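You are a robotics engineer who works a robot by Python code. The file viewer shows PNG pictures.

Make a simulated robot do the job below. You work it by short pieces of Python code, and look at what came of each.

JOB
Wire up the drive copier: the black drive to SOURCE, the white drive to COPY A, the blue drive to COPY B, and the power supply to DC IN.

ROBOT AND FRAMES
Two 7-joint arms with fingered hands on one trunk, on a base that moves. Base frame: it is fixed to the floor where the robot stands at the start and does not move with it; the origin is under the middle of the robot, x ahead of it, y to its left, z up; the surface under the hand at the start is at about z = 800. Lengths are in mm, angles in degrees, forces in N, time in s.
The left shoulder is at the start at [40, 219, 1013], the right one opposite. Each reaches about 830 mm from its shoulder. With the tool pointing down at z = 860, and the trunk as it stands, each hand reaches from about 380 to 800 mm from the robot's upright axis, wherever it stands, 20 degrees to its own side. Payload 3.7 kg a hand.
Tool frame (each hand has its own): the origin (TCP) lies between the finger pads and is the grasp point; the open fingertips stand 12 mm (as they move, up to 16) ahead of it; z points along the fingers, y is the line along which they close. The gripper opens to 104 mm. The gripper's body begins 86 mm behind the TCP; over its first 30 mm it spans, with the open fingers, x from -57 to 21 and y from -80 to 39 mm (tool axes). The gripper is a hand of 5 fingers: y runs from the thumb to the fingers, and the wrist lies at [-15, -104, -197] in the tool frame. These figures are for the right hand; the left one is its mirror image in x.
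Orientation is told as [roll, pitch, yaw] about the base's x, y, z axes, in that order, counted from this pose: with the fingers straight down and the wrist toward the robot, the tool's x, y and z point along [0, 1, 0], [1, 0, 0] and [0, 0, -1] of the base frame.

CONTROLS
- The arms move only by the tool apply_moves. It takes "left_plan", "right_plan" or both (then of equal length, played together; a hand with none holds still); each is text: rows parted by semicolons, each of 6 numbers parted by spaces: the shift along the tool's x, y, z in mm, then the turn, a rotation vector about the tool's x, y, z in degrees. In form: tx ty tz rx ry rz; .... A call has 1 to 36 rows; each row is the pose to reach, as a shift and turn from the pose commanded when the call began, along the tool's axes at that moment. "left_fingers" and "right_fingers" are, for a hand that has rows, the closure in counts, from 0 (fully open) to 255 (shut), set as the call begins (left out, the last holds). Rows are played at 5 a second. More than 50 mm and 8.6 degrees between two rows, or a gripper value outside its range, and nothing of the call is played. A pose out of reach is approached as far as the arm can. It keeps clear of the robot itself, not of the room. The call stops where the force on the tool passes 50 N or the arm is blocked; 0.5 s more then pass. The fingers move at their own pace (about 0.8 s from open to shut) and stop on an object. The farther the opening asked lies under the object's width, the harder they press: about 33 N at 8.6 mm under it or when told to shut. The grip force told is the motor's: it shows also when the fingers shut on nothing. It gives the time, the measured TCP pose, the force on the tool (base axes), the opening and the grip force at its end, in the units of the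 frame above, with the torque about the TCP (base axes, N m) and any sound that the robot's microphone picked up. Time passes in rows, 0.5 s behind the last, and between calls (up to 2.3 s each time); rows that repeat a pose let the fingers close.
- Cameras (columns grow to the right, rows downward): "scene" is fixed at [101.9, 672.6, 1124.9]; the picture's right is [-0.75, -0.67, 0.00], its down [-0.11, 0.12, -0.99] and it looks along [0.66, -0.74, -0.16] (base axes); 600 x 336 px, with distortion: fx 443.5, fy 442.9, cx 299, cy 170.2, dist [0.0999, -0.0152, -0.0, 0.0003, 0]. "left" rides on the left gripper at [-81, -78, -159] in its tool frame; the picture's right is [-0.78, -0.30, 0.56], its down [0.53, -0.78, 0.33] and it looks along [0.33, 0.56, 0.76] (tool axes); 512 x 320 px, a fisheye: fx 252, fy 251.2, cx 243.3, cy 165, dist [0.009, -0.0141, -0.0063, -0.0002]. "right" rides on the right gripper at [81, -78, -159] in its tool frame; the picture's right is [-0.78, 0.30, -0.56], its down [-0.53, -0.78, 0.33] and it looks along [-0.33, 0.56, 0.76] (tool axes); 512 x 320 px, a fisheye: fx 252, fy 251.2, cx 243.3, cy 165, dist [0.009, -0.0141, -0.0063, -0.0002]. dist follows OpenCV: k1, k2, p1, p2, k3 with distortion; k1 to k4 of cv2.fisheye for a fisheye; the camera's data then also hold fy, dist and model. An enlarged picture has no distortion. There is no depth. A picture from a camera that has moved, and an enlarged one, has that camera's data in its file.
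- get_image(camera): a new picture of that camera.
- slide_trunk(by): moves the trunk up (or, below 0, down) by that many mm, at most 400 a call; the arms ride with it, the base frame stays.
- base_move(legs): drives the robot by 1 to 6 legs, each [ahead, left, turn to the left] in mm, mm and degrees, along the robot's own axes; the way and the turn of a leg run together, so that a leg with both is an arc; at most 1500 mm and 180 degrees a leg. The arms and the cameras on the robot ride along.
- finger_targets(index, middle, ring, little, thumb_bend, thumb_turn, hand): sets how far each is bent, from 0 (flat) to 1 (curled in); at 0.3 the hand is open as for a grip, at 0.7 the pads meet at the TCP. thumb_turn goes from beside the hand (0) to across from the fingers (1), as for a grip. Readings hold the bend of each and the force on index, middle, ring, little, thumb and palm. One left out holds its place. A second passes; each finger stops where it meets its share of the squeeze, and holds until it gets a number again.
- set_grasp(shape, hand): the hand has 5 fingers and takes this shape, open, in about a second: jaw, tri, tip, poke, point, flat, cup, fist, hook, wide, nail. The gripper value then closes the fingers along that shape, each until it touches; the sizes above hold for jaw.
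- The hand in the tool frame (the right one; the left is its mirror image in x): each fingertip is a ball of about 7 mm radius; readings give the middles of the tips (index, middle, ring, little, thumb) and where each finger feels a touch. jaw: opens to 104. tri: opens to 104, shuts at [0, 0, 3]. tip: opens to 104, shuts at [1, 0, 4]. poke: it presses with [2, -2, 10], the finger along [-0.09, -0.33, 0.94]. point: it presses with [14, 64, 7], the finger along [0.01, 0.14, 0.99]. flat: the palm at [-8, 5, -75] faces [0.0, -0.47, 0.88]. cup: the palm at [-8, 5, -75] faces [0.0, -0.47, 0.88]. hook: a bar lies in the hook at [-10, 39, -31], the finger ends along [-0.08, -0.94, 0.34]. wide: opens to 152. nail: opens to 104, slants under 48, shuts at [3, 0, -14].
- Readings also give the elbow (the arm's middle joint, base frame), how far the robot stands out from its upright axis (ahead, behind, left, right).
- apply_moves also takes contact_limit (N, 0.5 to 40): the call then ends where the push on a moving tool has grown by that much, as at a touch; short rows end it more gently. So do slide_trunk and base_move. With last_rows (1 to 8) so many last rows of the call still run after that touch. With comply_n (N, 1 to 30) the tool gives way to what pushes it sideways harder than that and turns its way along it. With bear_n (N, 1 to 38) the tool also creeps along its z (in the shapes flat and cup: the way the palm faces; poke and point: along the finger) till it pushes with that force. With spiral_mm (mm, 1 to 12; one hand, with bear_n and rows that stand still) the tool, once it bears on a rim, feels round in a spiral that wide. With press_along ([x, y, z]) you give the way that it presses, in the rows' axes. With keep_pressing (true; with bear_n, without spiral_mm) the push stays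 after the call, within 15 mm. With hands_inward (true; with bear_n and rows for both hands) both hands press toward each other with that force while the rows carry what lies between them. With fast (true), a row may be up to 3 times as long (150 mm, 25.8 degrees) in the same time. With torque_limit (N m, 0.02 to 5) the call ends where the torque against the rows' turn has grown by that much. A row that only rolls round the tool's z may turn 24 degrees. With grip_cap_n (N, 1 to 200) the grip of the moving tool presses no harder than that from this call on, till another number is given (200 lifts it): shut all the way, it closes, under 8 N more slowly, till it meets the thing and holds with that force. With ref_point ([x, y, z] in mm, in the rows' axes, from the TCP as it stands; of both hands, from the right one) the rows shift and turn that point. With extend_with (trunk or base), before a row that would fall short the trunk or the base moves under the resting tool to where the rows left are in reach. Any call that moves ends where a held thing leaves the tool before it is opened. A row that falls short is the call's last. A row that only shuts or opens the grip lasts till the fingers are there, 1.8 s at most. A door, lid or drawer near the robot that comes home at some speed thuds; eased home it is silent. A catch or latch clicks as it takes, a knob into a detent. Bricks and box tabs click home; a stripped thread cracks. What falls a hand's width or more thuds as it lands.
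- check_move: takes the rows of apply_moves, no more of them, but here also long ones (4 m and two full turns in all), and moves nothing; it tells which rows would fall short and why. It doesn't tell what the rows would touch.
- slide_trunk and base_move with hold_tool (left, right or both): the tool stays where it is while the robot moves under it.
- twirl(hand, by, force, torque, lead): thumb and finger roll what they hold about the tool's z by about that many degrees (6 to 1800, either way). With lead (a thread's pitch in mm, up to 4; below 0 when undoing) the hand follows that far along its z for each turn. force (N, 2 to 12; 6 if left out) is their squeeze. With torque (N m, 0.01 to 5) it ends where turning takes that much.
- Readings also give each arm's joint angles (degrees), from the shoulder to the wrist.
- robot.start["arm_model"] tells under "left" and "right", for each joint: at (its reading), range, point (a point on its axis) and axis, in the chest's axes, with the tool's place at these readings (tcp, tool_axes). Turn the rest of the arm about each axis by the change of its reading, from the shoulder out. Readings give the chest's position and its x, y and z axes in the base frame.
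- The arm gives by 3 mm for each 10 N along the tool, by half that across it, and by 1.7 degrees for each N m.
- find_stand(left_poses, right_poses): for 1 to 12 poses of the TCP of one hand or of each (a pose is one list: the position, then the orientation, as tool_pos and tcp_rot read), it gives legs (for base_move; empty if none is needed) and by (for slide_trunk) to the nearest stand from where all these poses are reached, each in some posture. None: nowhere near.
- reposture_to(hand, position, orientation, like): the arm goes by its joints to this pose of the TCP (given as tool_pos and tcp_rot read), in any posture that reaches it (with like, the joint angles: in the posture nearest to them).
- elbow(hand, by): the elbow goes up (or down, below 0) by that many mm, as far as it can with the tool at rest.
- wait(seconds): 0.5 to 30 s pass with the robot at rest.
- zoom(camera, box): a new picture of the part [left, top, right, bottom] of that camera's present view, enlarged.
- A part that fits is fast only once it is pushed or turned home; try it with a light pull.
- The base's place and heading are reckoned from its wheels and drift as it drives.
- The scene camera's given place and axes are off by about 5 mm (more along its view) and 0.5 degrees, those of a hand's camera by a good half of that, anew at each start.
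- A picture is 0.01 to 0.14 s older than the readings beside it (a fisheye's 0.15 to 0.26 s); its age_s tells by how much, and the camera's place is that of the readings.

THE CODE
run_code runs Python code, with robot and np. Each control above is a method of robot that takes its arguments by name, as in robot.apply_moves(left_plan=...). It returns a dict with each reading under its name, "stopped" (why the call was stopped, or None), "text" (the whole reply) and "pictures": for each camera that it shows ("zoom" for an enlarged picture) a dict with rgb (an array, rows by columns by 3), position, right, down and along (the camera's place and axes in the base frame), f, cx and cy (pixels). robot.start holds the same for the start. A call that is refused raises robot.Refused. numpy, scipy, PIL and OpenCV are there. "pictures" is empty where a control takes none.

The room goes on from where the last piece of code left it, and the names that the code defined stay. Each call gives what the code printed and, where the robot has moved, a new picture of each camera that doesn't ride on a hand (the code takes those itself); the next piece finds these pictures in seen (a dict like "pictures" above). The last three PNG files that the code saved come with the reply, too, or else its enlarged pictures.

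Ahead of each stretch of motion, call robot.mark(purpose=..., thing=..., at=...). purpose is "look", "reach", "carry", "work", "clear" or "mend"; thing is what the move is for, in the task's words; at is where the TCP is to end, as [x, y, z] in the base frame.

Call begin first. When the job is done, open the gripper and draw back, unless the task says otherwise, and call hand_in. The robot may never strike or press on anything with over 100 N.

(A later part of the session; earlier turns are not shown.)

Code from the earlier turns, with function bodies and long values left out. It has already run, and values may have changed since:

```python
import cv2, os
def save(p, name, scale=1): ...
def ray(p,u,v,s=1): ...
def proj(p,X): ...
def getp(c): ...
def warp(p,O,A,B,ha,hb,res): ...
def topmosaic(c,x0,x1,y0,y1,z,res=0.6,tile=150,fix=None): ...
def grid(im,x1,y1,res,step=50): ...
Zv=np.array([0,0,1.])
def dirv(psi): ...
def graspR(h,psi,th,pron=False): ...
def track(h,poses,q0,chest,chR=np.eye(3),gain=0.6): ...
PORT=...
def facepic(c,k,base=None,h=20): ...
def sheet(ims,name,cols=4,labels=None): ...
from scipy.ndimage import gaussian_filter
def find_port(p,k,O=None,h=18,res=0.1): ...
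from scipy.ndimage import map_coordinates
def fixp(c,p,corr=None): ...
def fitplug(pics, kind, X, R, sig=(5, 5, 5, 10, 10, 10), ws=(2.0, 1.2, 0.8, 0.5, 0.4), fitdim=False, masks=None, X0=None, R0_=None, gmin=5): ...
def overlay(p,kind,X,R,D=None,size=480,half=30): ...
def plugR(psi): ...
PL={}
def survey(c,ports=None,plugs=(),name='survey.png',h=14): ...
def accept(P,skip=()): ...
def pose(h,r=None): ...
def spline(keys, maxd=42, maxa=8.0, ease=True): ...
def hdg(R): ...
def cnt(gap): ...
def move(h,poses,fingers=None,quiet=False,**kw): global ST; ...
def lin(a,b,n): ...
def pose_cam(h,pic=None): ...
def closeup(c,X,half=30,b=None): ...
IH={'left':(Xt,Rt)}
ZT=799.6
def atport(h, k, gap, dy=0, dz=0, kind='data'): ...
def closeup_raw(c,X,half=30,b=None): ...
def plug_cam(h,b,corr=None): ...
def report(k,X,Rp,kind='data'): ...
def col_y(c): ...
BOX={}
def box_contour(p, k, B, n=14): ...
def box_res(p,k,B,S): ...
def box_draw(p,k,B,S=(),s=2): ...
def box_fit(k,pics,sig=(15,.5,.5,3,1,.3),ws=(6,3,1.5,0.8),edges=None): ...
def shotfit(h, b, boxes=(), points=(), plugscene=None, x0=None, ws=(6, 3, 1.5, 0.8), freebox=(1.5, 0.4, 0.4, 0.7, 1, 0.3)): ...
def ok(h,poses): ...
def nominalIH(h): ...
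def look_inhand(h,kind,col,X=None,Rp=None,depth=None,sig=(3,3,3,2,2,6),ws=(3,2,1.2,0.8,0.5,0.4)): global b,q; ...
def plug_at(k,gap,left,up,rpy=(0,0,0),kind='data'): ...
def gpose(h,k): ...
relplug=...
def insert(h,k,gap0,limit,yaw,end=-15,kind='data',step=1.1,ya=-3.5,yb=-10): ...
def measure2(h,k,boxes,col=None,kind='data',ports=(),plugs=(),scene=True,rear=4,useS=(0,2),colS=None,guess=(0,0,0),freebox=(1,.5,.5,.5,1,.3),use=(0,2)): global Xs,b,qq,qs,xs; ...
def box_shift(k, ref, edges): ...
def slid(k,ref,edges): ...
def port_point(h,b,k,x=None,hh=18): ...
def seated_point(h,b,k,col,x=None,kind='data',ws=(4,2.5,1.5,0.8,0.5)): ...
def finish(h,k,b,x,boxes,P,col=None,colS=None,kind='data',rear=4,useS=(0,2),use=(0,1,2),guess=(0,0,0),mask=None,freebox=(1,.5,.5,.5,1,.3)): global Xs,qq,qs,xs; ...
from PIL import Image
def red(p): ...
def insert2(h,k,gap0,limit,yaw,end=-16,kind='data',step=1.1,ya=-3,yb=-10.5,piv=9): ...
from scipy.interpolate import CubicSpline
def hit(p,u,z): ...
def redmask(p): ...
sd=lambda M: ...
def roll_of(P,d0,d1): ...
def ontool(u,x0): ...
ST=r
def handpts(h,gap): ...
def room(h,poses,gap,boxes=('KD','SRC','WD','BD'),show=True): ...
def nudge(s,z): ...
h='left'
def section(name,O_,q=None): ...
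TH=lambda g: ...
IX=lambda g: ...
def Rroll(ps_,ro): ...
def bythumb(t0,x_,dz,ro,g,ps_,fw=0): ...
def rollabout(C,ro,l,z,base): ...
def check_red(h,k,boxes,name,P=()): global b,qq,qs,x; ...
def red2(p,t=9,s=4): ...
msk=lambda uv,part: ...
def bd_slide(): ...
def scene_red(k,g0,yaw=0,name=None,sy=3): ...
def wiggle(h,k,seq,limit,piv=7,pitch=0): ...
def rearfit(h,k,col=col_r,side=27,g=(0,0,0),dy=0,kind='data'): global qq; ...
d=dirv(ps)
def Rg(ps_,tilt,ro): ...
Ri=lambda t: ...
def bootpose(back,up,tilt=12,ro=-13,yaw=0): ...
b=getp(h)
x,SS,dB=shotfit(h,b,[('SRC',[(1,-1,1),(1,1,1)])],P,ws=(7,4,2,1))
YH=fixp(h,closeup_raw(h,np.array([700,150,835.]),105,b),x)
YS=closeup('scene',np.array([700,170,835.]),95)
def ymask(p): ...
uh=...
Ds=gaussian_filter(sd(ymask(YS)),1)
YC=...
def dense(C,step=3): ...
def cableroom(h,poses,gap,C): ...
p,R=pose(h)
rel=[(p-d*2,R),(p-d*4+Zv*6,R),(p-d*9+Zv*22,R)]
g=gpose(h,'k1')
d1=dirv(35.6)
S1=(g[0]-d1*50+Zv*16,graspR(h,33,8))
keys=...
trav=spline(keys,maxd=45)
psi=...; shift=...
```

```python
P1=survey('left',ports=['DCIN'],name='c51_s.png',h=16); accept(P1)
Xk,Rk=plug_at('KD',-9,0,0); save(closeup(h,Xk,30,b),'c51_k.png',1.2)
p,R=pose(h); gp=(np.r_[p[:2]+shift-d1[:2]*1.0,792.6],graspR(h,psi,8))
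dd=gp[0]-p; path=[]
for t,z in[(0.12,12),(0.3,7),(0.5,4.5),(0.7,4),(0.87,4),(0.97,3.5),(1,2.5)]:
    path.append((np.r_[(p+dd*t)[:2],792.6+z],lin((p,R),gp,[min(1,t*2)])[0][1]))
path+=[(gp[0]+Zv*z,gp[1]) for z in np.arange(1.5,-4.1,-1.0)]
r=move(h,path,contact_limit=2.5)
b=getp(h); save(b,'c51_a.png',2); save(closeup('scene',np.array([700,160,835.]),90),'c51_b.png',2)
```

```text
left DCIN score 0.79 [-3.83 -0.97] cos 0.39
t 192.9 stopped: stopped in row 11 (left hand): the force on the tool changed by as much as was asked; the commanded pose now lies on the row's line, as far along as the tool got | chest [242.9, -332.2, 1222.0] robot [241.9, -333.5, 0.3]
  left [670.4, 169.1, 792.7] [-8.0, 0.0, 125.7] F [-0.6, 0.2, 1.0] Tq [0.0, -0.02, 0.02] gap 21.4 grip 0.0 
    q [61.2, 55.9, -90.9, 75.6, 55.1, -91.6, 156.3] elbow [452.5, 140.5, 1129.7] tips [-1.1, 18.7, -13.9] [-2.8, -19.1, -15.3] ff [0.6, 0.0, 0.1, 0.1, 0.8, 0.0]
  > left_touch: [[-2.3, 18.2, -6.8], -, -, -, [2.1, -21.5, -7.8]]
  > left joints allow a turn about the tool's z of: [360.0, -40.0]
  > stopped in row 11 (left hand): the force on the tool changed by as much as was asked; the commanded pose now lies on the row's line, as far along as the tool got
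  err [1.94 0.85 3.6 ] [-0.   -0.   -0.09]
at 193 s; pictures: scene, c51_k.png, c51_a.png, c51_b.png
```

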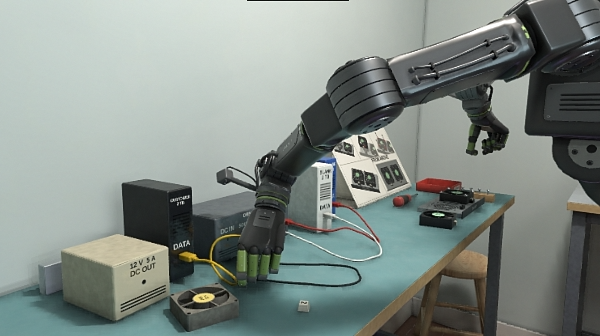

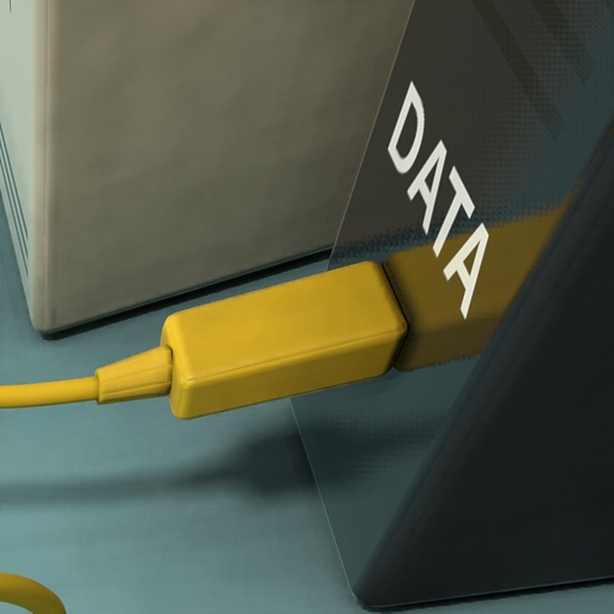

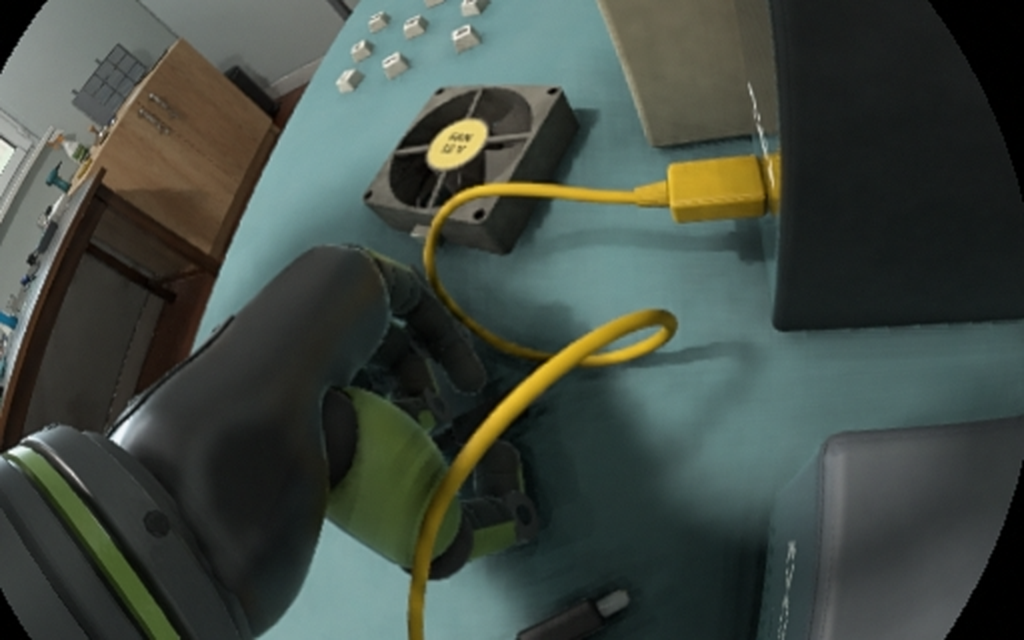

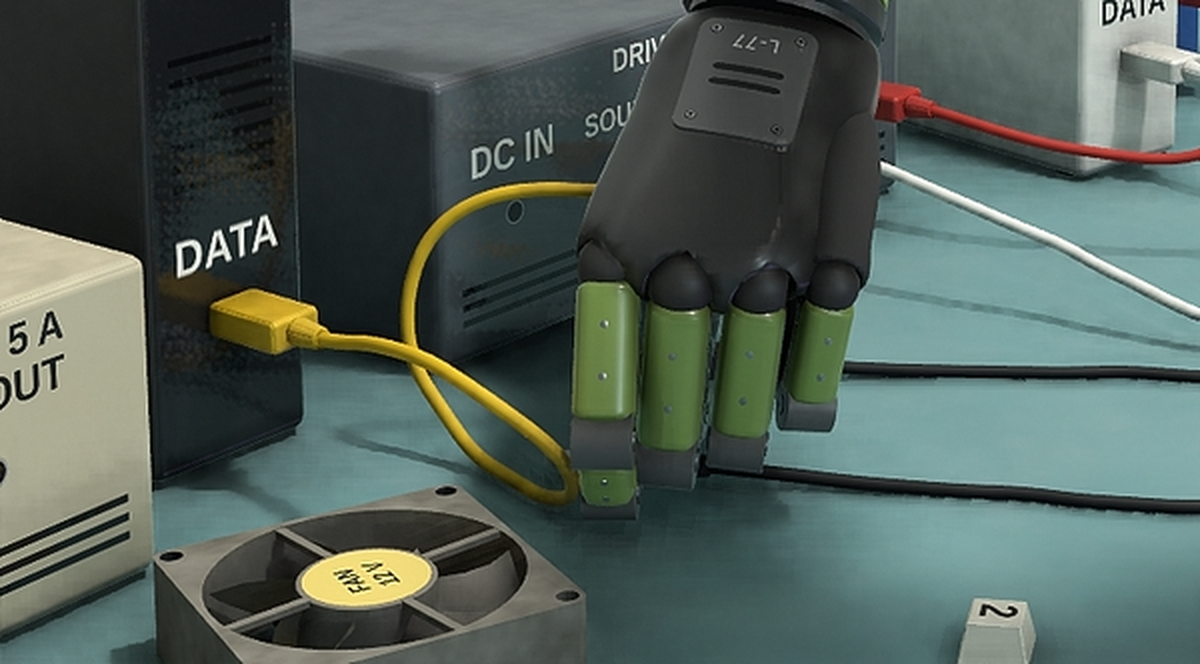

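```python
r=move(h,[pose(h)]*4,255,grip_cap_n=15)
b=getp(h); pc,Rc=pose_cam(h,b); q=closeup(h,pc+Rc@np.array([-5,-0.5,-11]),32,b)
im=np.asarray(q['rgb']).astype(np.float32); Image.fromarray((np.clip(im/120,0,1)**0.6*255).astype(np.uint8)).resize((800,800),Image.LANCZOS).save('c52_a.png')
```

```text
t 194.2 stopped: None | chest [242.8, -332.4, 1222.0] robot [241.9, -333.5, 0.3]
  left [670.4, 169.0, 792.9] [-8.0, 0.0, 125.7] F [0.4, 0.0, 2.3] Tq [0.02, -0.04, -0.03] gap 6.1 grip 15.2 
    q [61.2, 55.9, -91.0, 75.6, 55.0, -91.6, 156.3] elbow [452.5, 140.5, 1129.7] tips [-2.1, 9.6, -13.6] [-2.2, -12.8, -14.2] ff [12.5, 0.0, 0.0, 0.0, 12.2, 0.0]
  > left_mean force: [-0.21, 0.18, 1.64]
  > left_touch: [[0.3, 3.8, -8.3], -, -, -, [0.2, -7.5, -10.6]]
  > right_mean force: [-0.06, 0.21, -0.05]
  > left joints allow a turn about the tool's z of: [360.0, -40.0]
  err [ 0.  -0.1  0.2] [0. 0. 0.]
at 194 s; pictures: scene, c52_a.png
```

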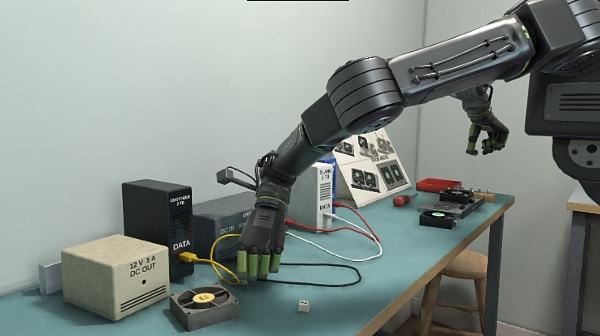

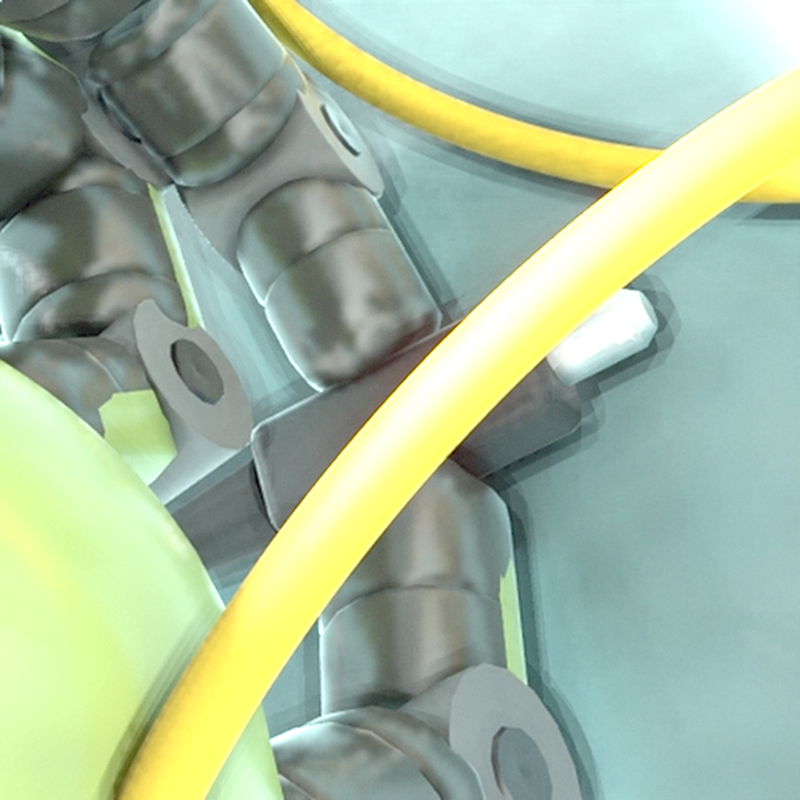

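```python
O,ps=PORT['PSU']; print(O,ps)
PS_=closeup('scene',O+dirv(ps)*55,105)
B0=np.array([130,60,50,43.5,43.5,3.5])
im=box_draw(PS_,'PSU',B0); Image.fromarray(im).save('c53_a.png')
```

```text
[707.43 337.76 844.82] 8.519997124291896
at 194 s; pictures: c53_a.png
```

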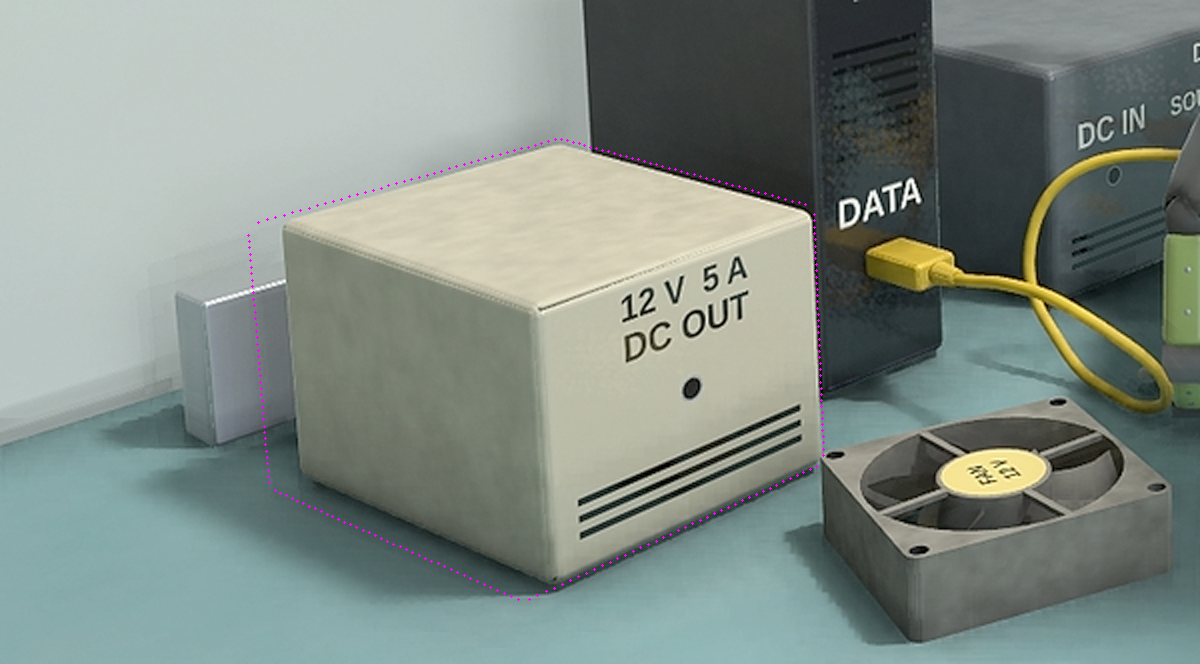

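```python
BOX['PSU']=np.array([128,49,49,42,43.5,3.3])
Rb=plugR(ps); pics=[closeup('scene',O+Rb@np.array(v,float),48) for v in[(0,-45,0),(60,-45,42),(125,0,42),(125,45,0),(60,45,-40),(0,0,-40)]]
SS=box_fit('PSU',pics,sig=(5,3,3,3,2,.3),ws=(4,2,1,0.6))
print([round(float(np.median(abs(box_res(p_,'PSU',BOX['PSU'],S)))),2) for p_,S in zip(pics,SS)])
print('port in scene',find_port(fixp('scene',facepic('scene','PSU',getp('scene'))),'PSU',h=12)[1:])
Image.fromarray(box_draw(PS_,'PSU',BOX['PSU'])).save('c54_a.png')
# the black cable as it lies
im=topmosaic('scene',440,800,-60,420,ZT+2,res=0.5,tile=160,fix=lambda p:fixp('scene',p)); Image.fromarray(grid(im,800,420,0.5)).save('c54_b.png')
```

```text
PSU box [134.    47.54  49.28  41.73  45.01   3.28]
[0.03, 0.03, 0.03, 0.05, 0.03, 0.03]
port in scene (0.9715558290481567, (np.float64(-0.016714769601820834), np.float64(-0.0030945310369130397)))
at 194 s; pictures: c54_a.png, c54_b.png
```

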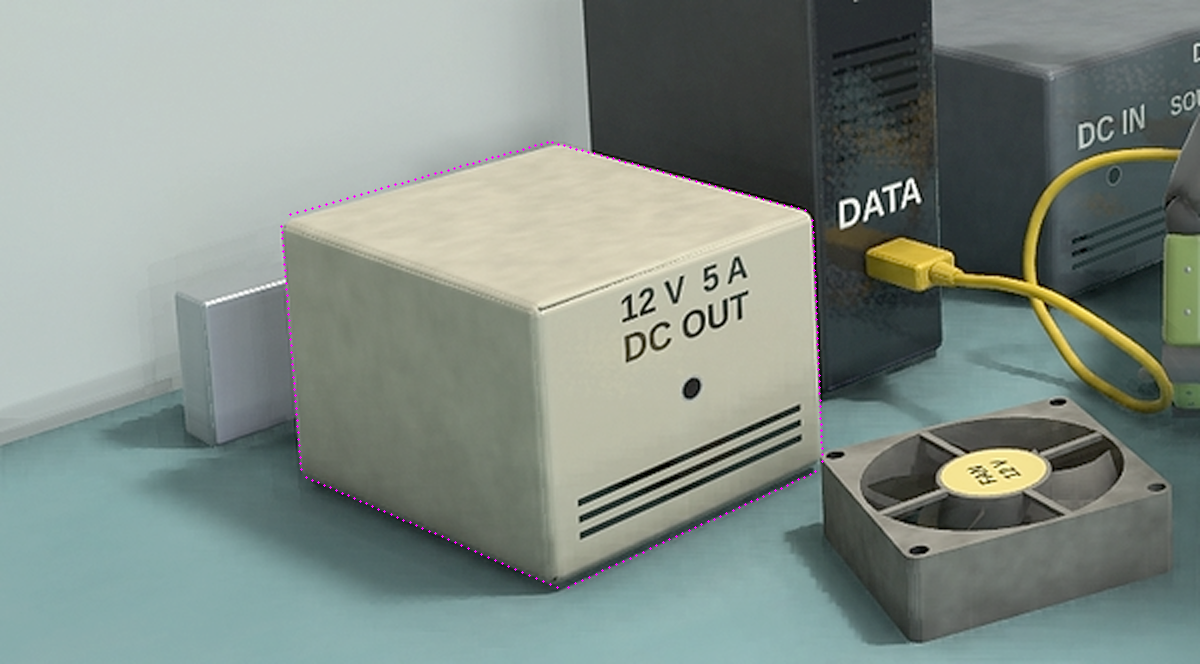

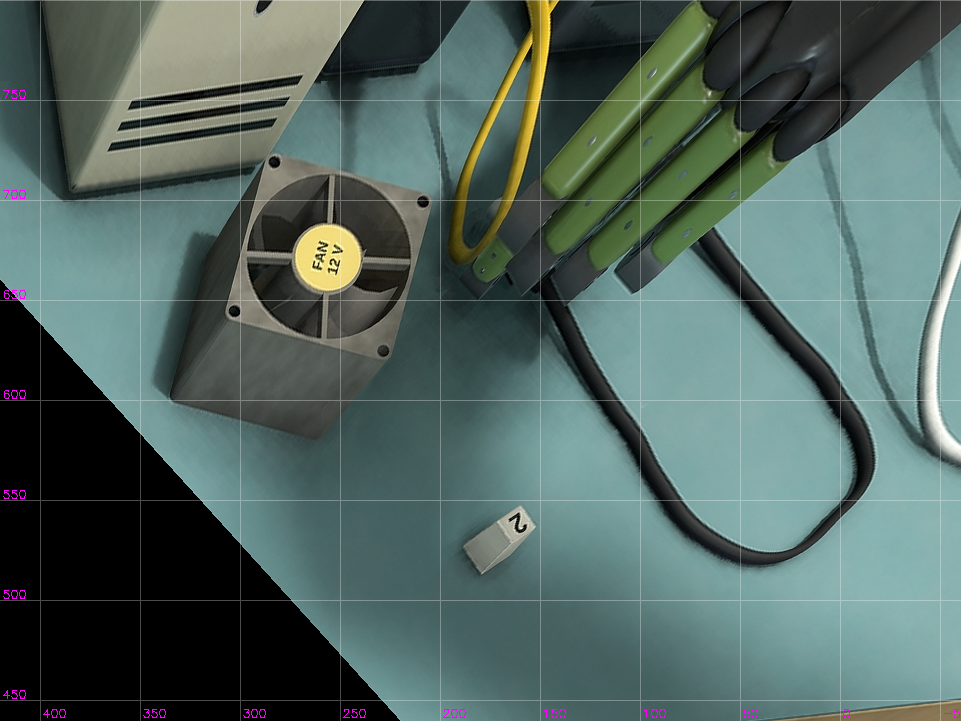

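```python
good=[(2,-1,-1),(0,-1,1),(1,1,1),(2,1,1)]
ps0=PORT['PSU'][1]
for dh in(-1,-0.5,0,0.5,1):
    PORT['PSU'][1]=ps0+dh; BOX['PSU']=np.array([130,49.3,49.3,41.7,43,3.3])
    SS=box_fit('PSU',pics[:4],sig=(3,3,3,3,.01,.01),ws=(2,1,0.6),edges=good); rr=np.concatenate([box_res(p_,'PSU',BOX['PSU'],S) for p_,S in zip(pics,SS)]); print(dh,len(rr),round(float(np.mean(np.minimum(abs(rr),.5))),3))
PORT['PSU'][1]=ps0
```

```text
PSU box [129.32  51.84  48.6   41.58  43.     3.3 ]
-1 172 0.131
PSU box [129.13  51.06  48.95  41.64  43.     3.3 ]
-0.5 171 0.078
PSU box [128.9   50.31  49.31  41.72  43.     3.3 ]
0 172 0.039
PSU box [128.67  49.56  49.68  41.81  43.     3.3 ]
0.5 172 0.084
PSU box [128.53  48.77  50.07  41.86  43.     3.3 ]
1 173 0.135
at 194 s; pictures: none, as the robot has not moved
```

```python
BOX['PSU']=np.array([128.9,50.31,49.31,41.72,43,3.3])
p,R=pose(h); IH[h]=(np.array([-3.5,-1.6,-10.8]),graspR(h,0,8).T)
e=atport(h,'PSU',14,kind='dc')
keys=[(p-d1*5+Zv*4,R),(p-d1*28+Zv*9,R),(p-d1*52+Zv*28,graspR(h,33,8)),(np.array([622,168,866.]),graspR(h,32,8)),(np.array([632,240,870.]),graspR(h,32,8)),(np.array([645,305,852.]),graspR(h,19,8)),e]
path=[keys[0]]+spline(keys,maxd=34); room(h,path+[atport(h,'PSU',-12,kind='dc')],6,boxes=('KD','PSU','SRC')); cableroom(h,path,6,YC); print(len(path))
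print([round(t[3]) for t in track(h,path,ST['left_joint angles'],np.array(ST['chest position']))])
pcam=np.array(getp(h)['position']); qc=closeup('scene',pcam,45); im=np.asarray(qc['rgb']).astype(np.uint8).copy()
for z in(0,-10,-20,-30): cv2.circle(im,tuple(int(v) for v in proj(qc,pcam+Zv*z)),2,(255,0,255),-1)
Image.fromarray(im).resize((1200,664)).save('c55_a.png')
ok(h,path+[atport(h,'PSU',-14,kind='dc')])
```

```text
{'table-index': (4, 0), 'PSU-index': (2, 12), 'table-curled': (26, 0), 'PSU-curled': (20, 12), 'table-thumb': (5, 0), 'PSU-thumb': (4, 12), 'KD-camera': (13, 12)}
-4t -10t 9t 21t 28t 38t 42t 31t 31t 41t 46t 49t
12
[16, 12, 8, 7, 9, 13, 16, 21, 28, 36, 41, 44]
every row is in reach
at 194 s; pictures: scene, c55_a.png
```

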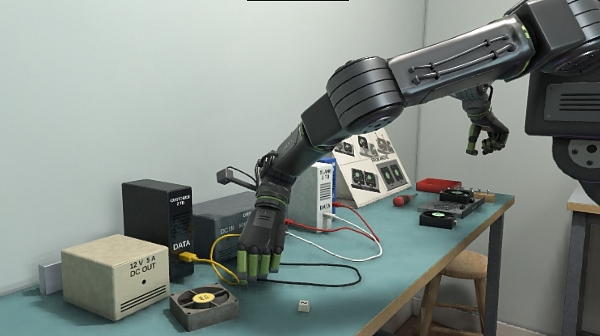

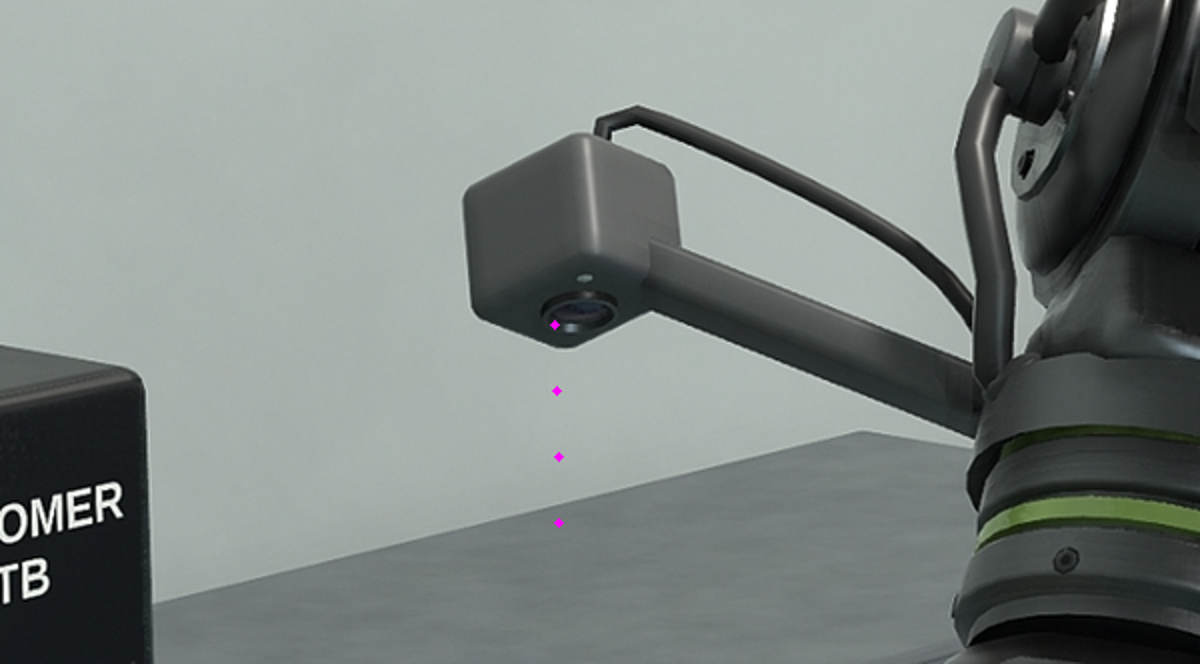

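```python
KEY0=closeup('scene',np.array([528,173,805.]),30)
robot.mark(purpose='carry',thing='power cable plug to the power supply',at=[float(v) for v in e[0]])
r=move(h,path[:7])
im=topmosaic('scene',440,800,-60,420,ZT+2,res=0.5,tile=160,fix=lambda p:fixp('scene',p)); Image.fromarray(grid(im,800,420,0.5)).save('c56_b.png')
b=getp(h); save(b,'c56_a.png',2); save(closeup('scene',np.array([620,170,835.]),130),'c56_c.png',2)
```

```text
t 196.2 stopped: None | chest [242.8, -331.9, 1222.0] robot [241.9, -333.5, 0.3]
  left [631.4, 227.5, 873.5] [-8.1, -0.1, 122.3] F [-0.7, -0.4, -0.2] Tq [-0.02, 0.0, 0.0] gap 5.8 grip 15.3 
    q [64.4, 72.5, -86.2, 89.8, 53.9, -95.2, 147.4] elbow [383.0, 182.4, 1174.1] tips [-3.5, 8.8, -13.3] [-3.1, -13.2, -15.2] ff [12.9, 0.1, 0.0, 0.0, 12.9, 0.0]
  > left_touch: [[-1.2, 4.0, -9.8], -, -, -, [-1.1, -6.5, -10.8]]
  > left joints allow a turn about the tool's z of: [110.0, -50.0]
  err [ 0.98 -0.3   1.17] [ 0.14 -0.03  0.3 ]
at 196 s; pictures: scene, c56_b.png, c56_a.png, c56_c.png
```

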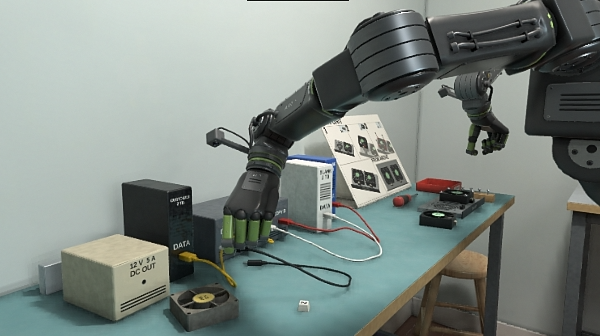

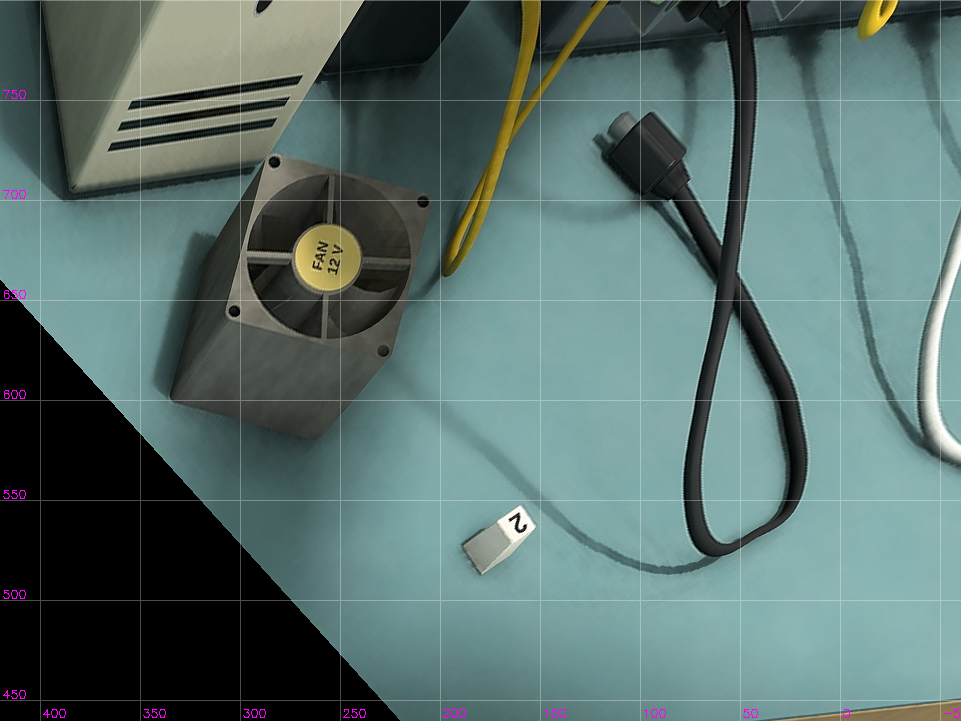

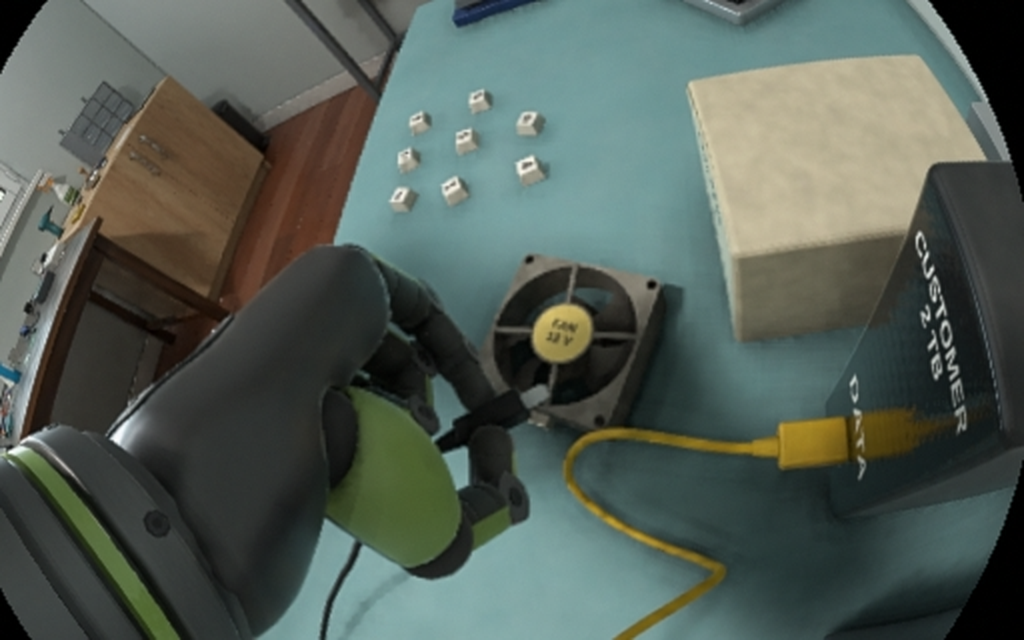

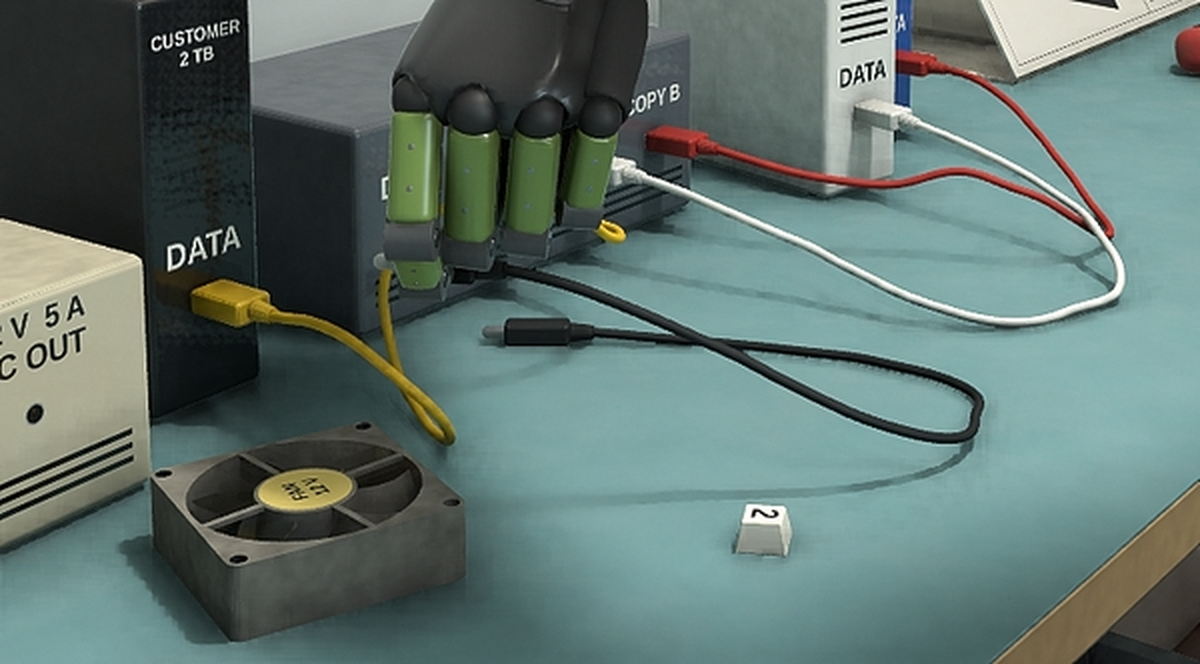

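```python
p,R=pose(h)
path2=spline([(p,R),(np.array([648,300,856.]),graspR(h,22,8)),e],maxd=32)
r=move(h,path2)
b=getp(h); pc,Rc=pose_cam(h,b)
EP=[(1,-1,1),(2,-1,-1),(0,1,1),(0,-1,-1)]
print(box_contour(fixp(h,b),'PSU',BOX['PSU']))
Image.fromarray(box_draw(fixp(h,b),'PSU',BOX['PSU'])).save('c57_a.png')
ims=look_inhand(h,'dc',None,X=pc+Rc@IH[h][0],Rp=plugR(8.5)); sheet(ims,'c57_b.png',2)
save(closeup('scene',np.array([620,230,835.]),130),'c57_c.png',2)
```

```text
t 198.0 stopped: None | chest [242.4, -332.5, 1222.0] robot [241.9, -333.5, 0.3]
  left [669.0, 333.6, 833.0] [-8.1, -0.1, 98.2] F [-0.6, 0.7, -0.2] Tq [0.01, 0.0, 0.0] gap 5.8 grip 15.2 
    q [61.2, 71.7, -89.6, 67.7, 49.2, -63.7, 116.6] elbow [384.1, 182.8, 1166.8] tips [-3.5, 8.8, -13.3] [-3.1, -13.2, -15.2] ff [12.7, 0.0, 0.1, 0.0, 12.9, 0.1]
  > left_touch: [[-0.1, 4.2, -10.3], -, -, -, [-0.8, -7.2, -11.3]]
  > left joints allow a turn about the tool's z of: [60.0, -50.0]
  err [ 0.14 -0.   -0.64] [ 0.11 -0.08 -0.32]
{(0, -1, -1): 1, (0, 1, 1): -1, (1, -1, 1): 1, (1, 1, 1): -1, (2, -1, -1): -1, (2, 1, -1): 1}
fit [670.6  330.99 843.74] [-0.16  1.58 10.4 ] [(95, 0.08)] +- [0.19 0.3  0.63 1.04 1.4  0.71] 
in camera [  2.16  32.12 178.12] range 181.0 | in tool [ -4.58  -1.94 -10.83] | turn to tool [-0.18  1.6   2.19]
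at 198 s; pictures: scene, c57_a.png, c57_b.png, c57_c.png
```

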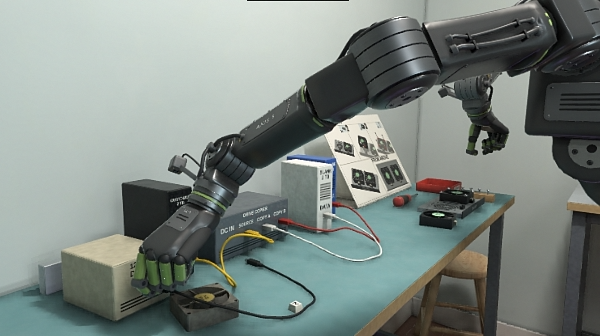

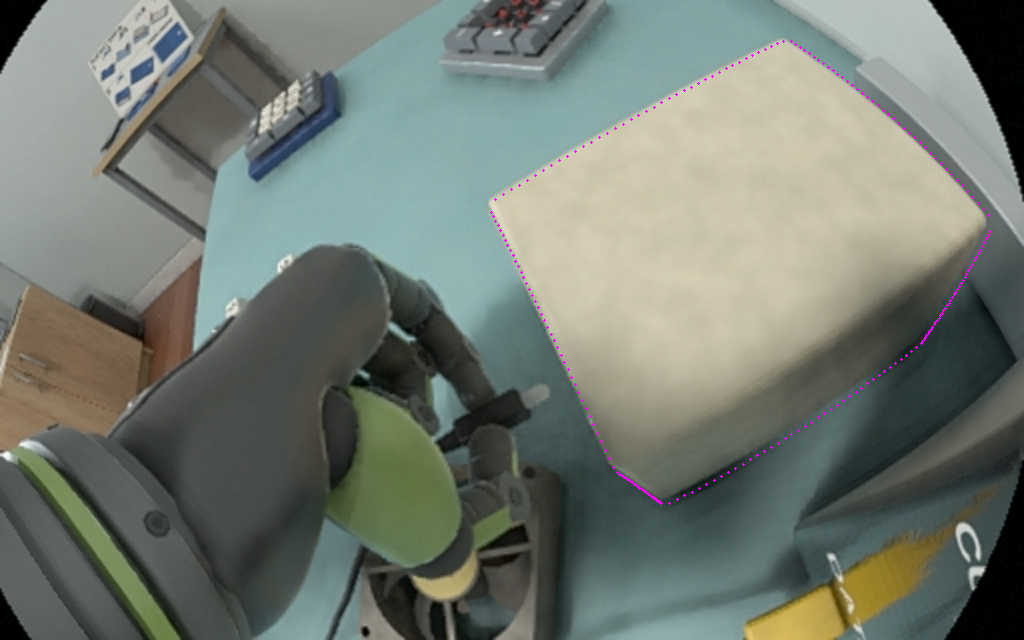

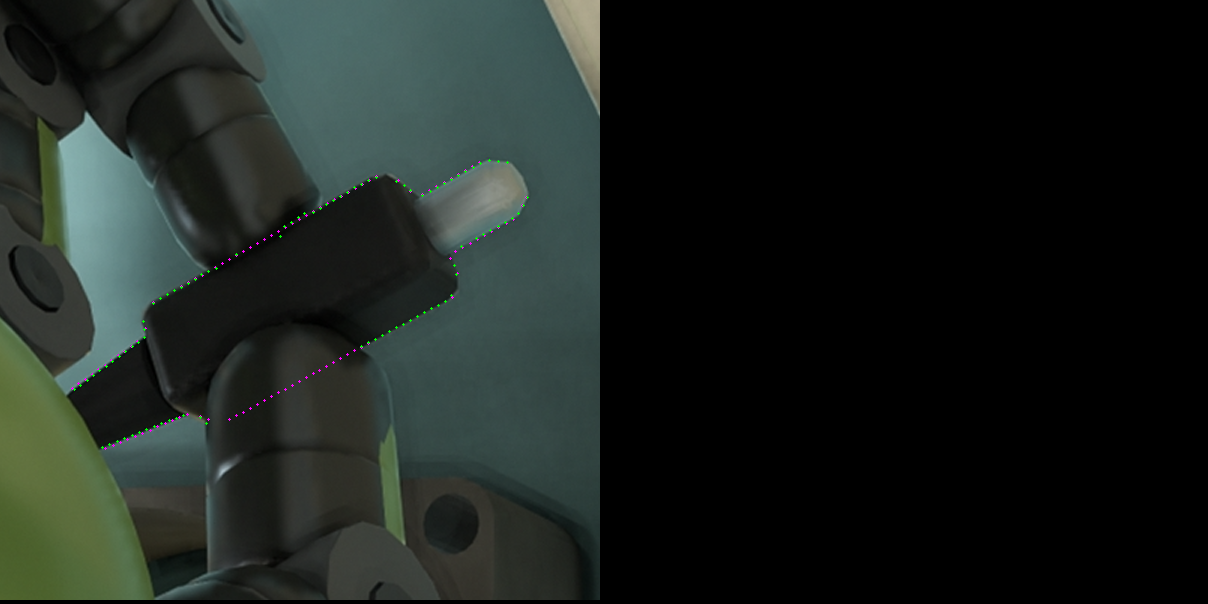

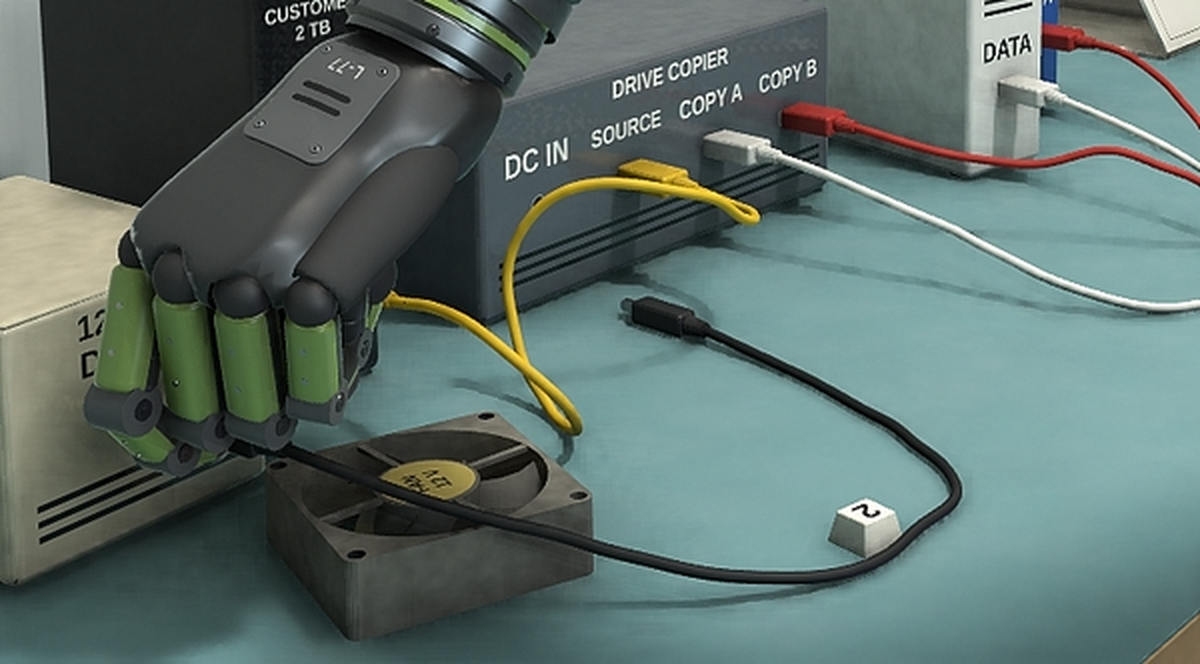

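```python
KEY1=closeup('scene',np.array([535,178,805.]),30)
ims=[]
for q_ in(KEY0,KEY1):
    im=cv2.resize(np.asarray(q_['rgb']).astype(np.uint8),None,fx=1.3,fy=1.3,interpolation=cv2.INTER_CUBIC); ims.append(im)
Image.fromarray(np.hstack(ims)).save('c58_a.png')
ims=[]
for q_ in(KEY0,KEY1):
    for z in(ZT,ZT+11):
        im,_=warp(q_,np.array([535,178,z]),[0,-1,0],[-1,0,0],30,30,0.15); ims.append(grid(im,565,208,0.15,10))
Image.fromarray(np.hstack(ims)).save('c58_b.png')
im=topmosaic('scene',440,800,-20,420,ZT+2,res=0.5,tile=160,fix=lambda p:fixp('scene',p)); Image.fromarray(grid(im,800,420,0.5)).save('c58_c.png')
```

```text
at 198 s; pictures: c58_a.png, c58_b.png, c58_c.png
```

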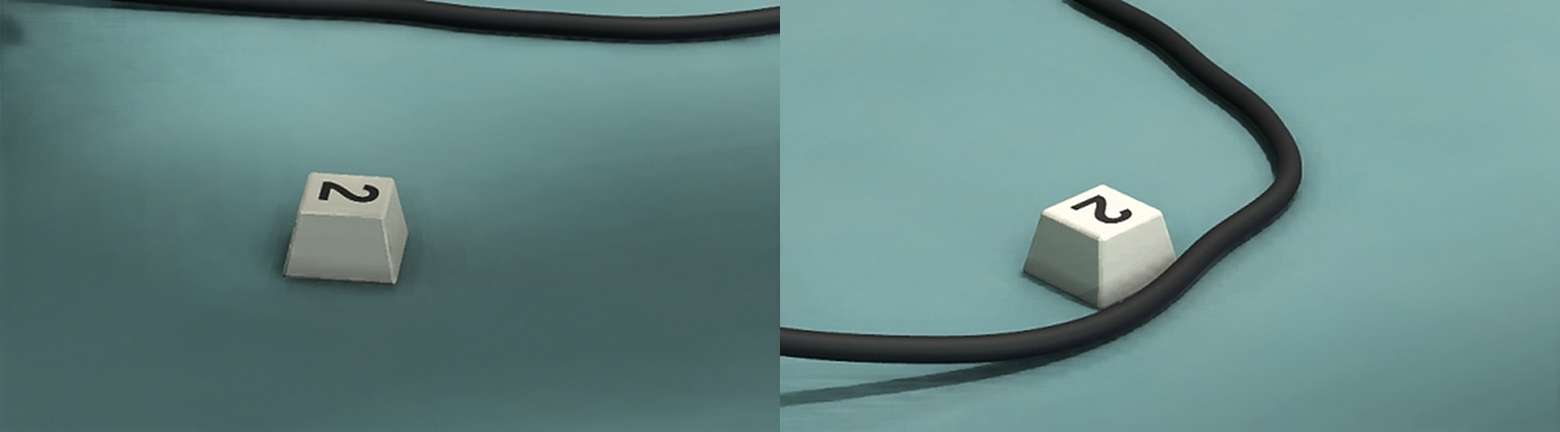

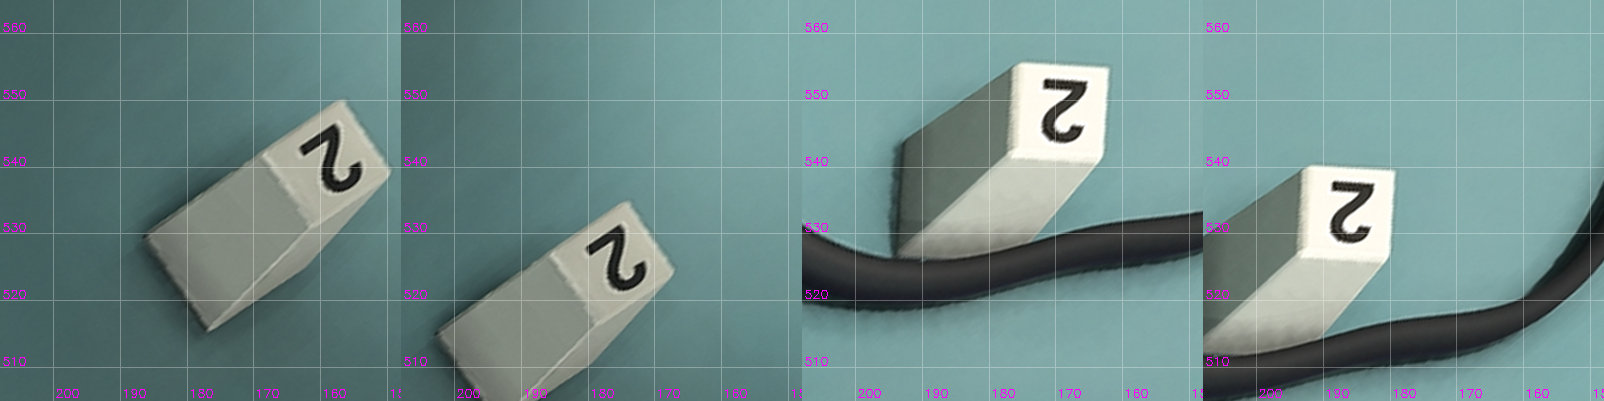

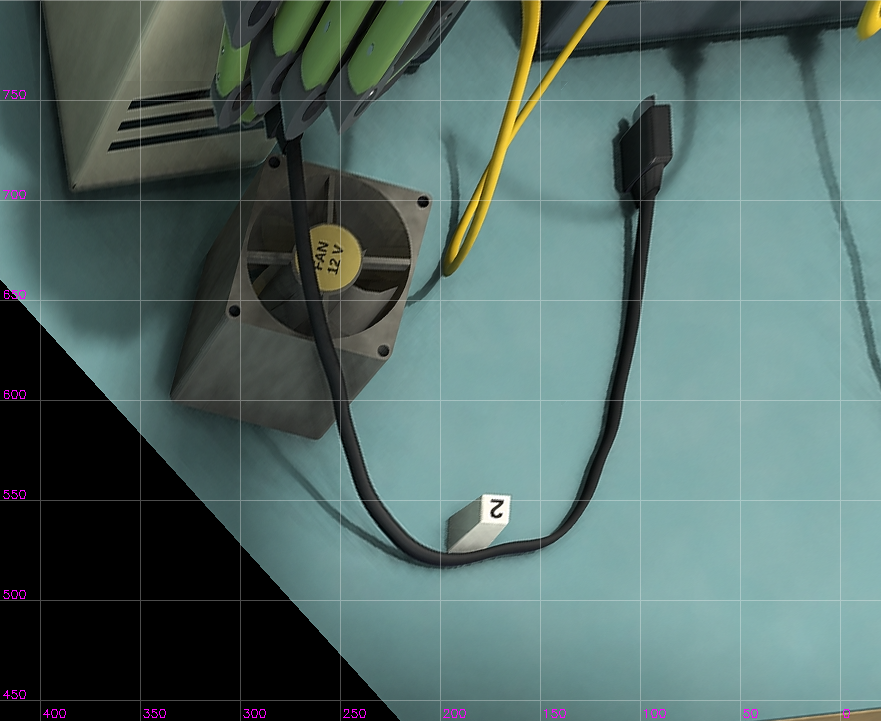

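```python
EP=[(1,-1,1),(0,1,1),(1,1,1),(2,-1,-1)]
x,SS,dB=shotfit(h,b,[('PSU',EP)],ws=(7,4,2,1),freebox=(1.5,.8,.4,.5,1,.3))
Xl,Rl=plug_cam(h,b,x); report('PSU',Xl,Rl,'dc')
a,im=seated_point(h,b,'KD',col_y,x)
x2,SS,dB=shotfit(h,b,[('PSU',EP)],a,x0=x,ws=(2,1),freebox=(1.5,.8,.4,.5,1,.3)); report('PSU',*plug_cam(h,b,x2),'dc')
Image.fromarray(box_draw(fixp(h,b,x),'PSU',BOX['PSU']+dB,SS[0])).save('c59_a.png')
qs=closeup('scene',Xl,26); im=np.asarray(qs['rgb']).astype(np.float32); qb_=dict(qs); qb_['rgb']=(np.clip(im/150,0,1)**0.55*255).astype(np.uint8)
sheet([overlay(qb_,'dc',Xl,Rl,size=900,half=32)],'c59_b.png',1)
```

```text
shot [ 1.32  0.74 -1.7  -0.17 -0.11  0.03] +- [0.88 0.9  1.11 0.25 0.33 0.19] box [ 0.04 -0.15 -0.09 -0.02  0.    0.03] [(96, 0.06)] points [] scene []
tip to PSU: gap 14.1  left -2.7  up -1.3 | roll pitch yaw [-0.25  1.73  1.98]
fit [748.18 232.94 844.89] [ 1.62 -0.08  6.38] [(119, 0.07)] +- [0.05 0.02 0.05 0.34 0.44 0.14] 
shot [ 1.17  0.72 -1.57 -0.16 -0.05  0.08] +- [0.81 0.9  0.69 0.24 0.31 0.15] box [-0.01 -0.19 -0.07 -0.02  0.    0.03] [(96, 0.06)] points [0.2] scene []
tip to PSU: gap 14.1  left -2.6  up -1.4 | roll pitch yaw [-0.28  1.71  1.91]
at 198 s; pictures: c59_a.png, c59_b.png
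```

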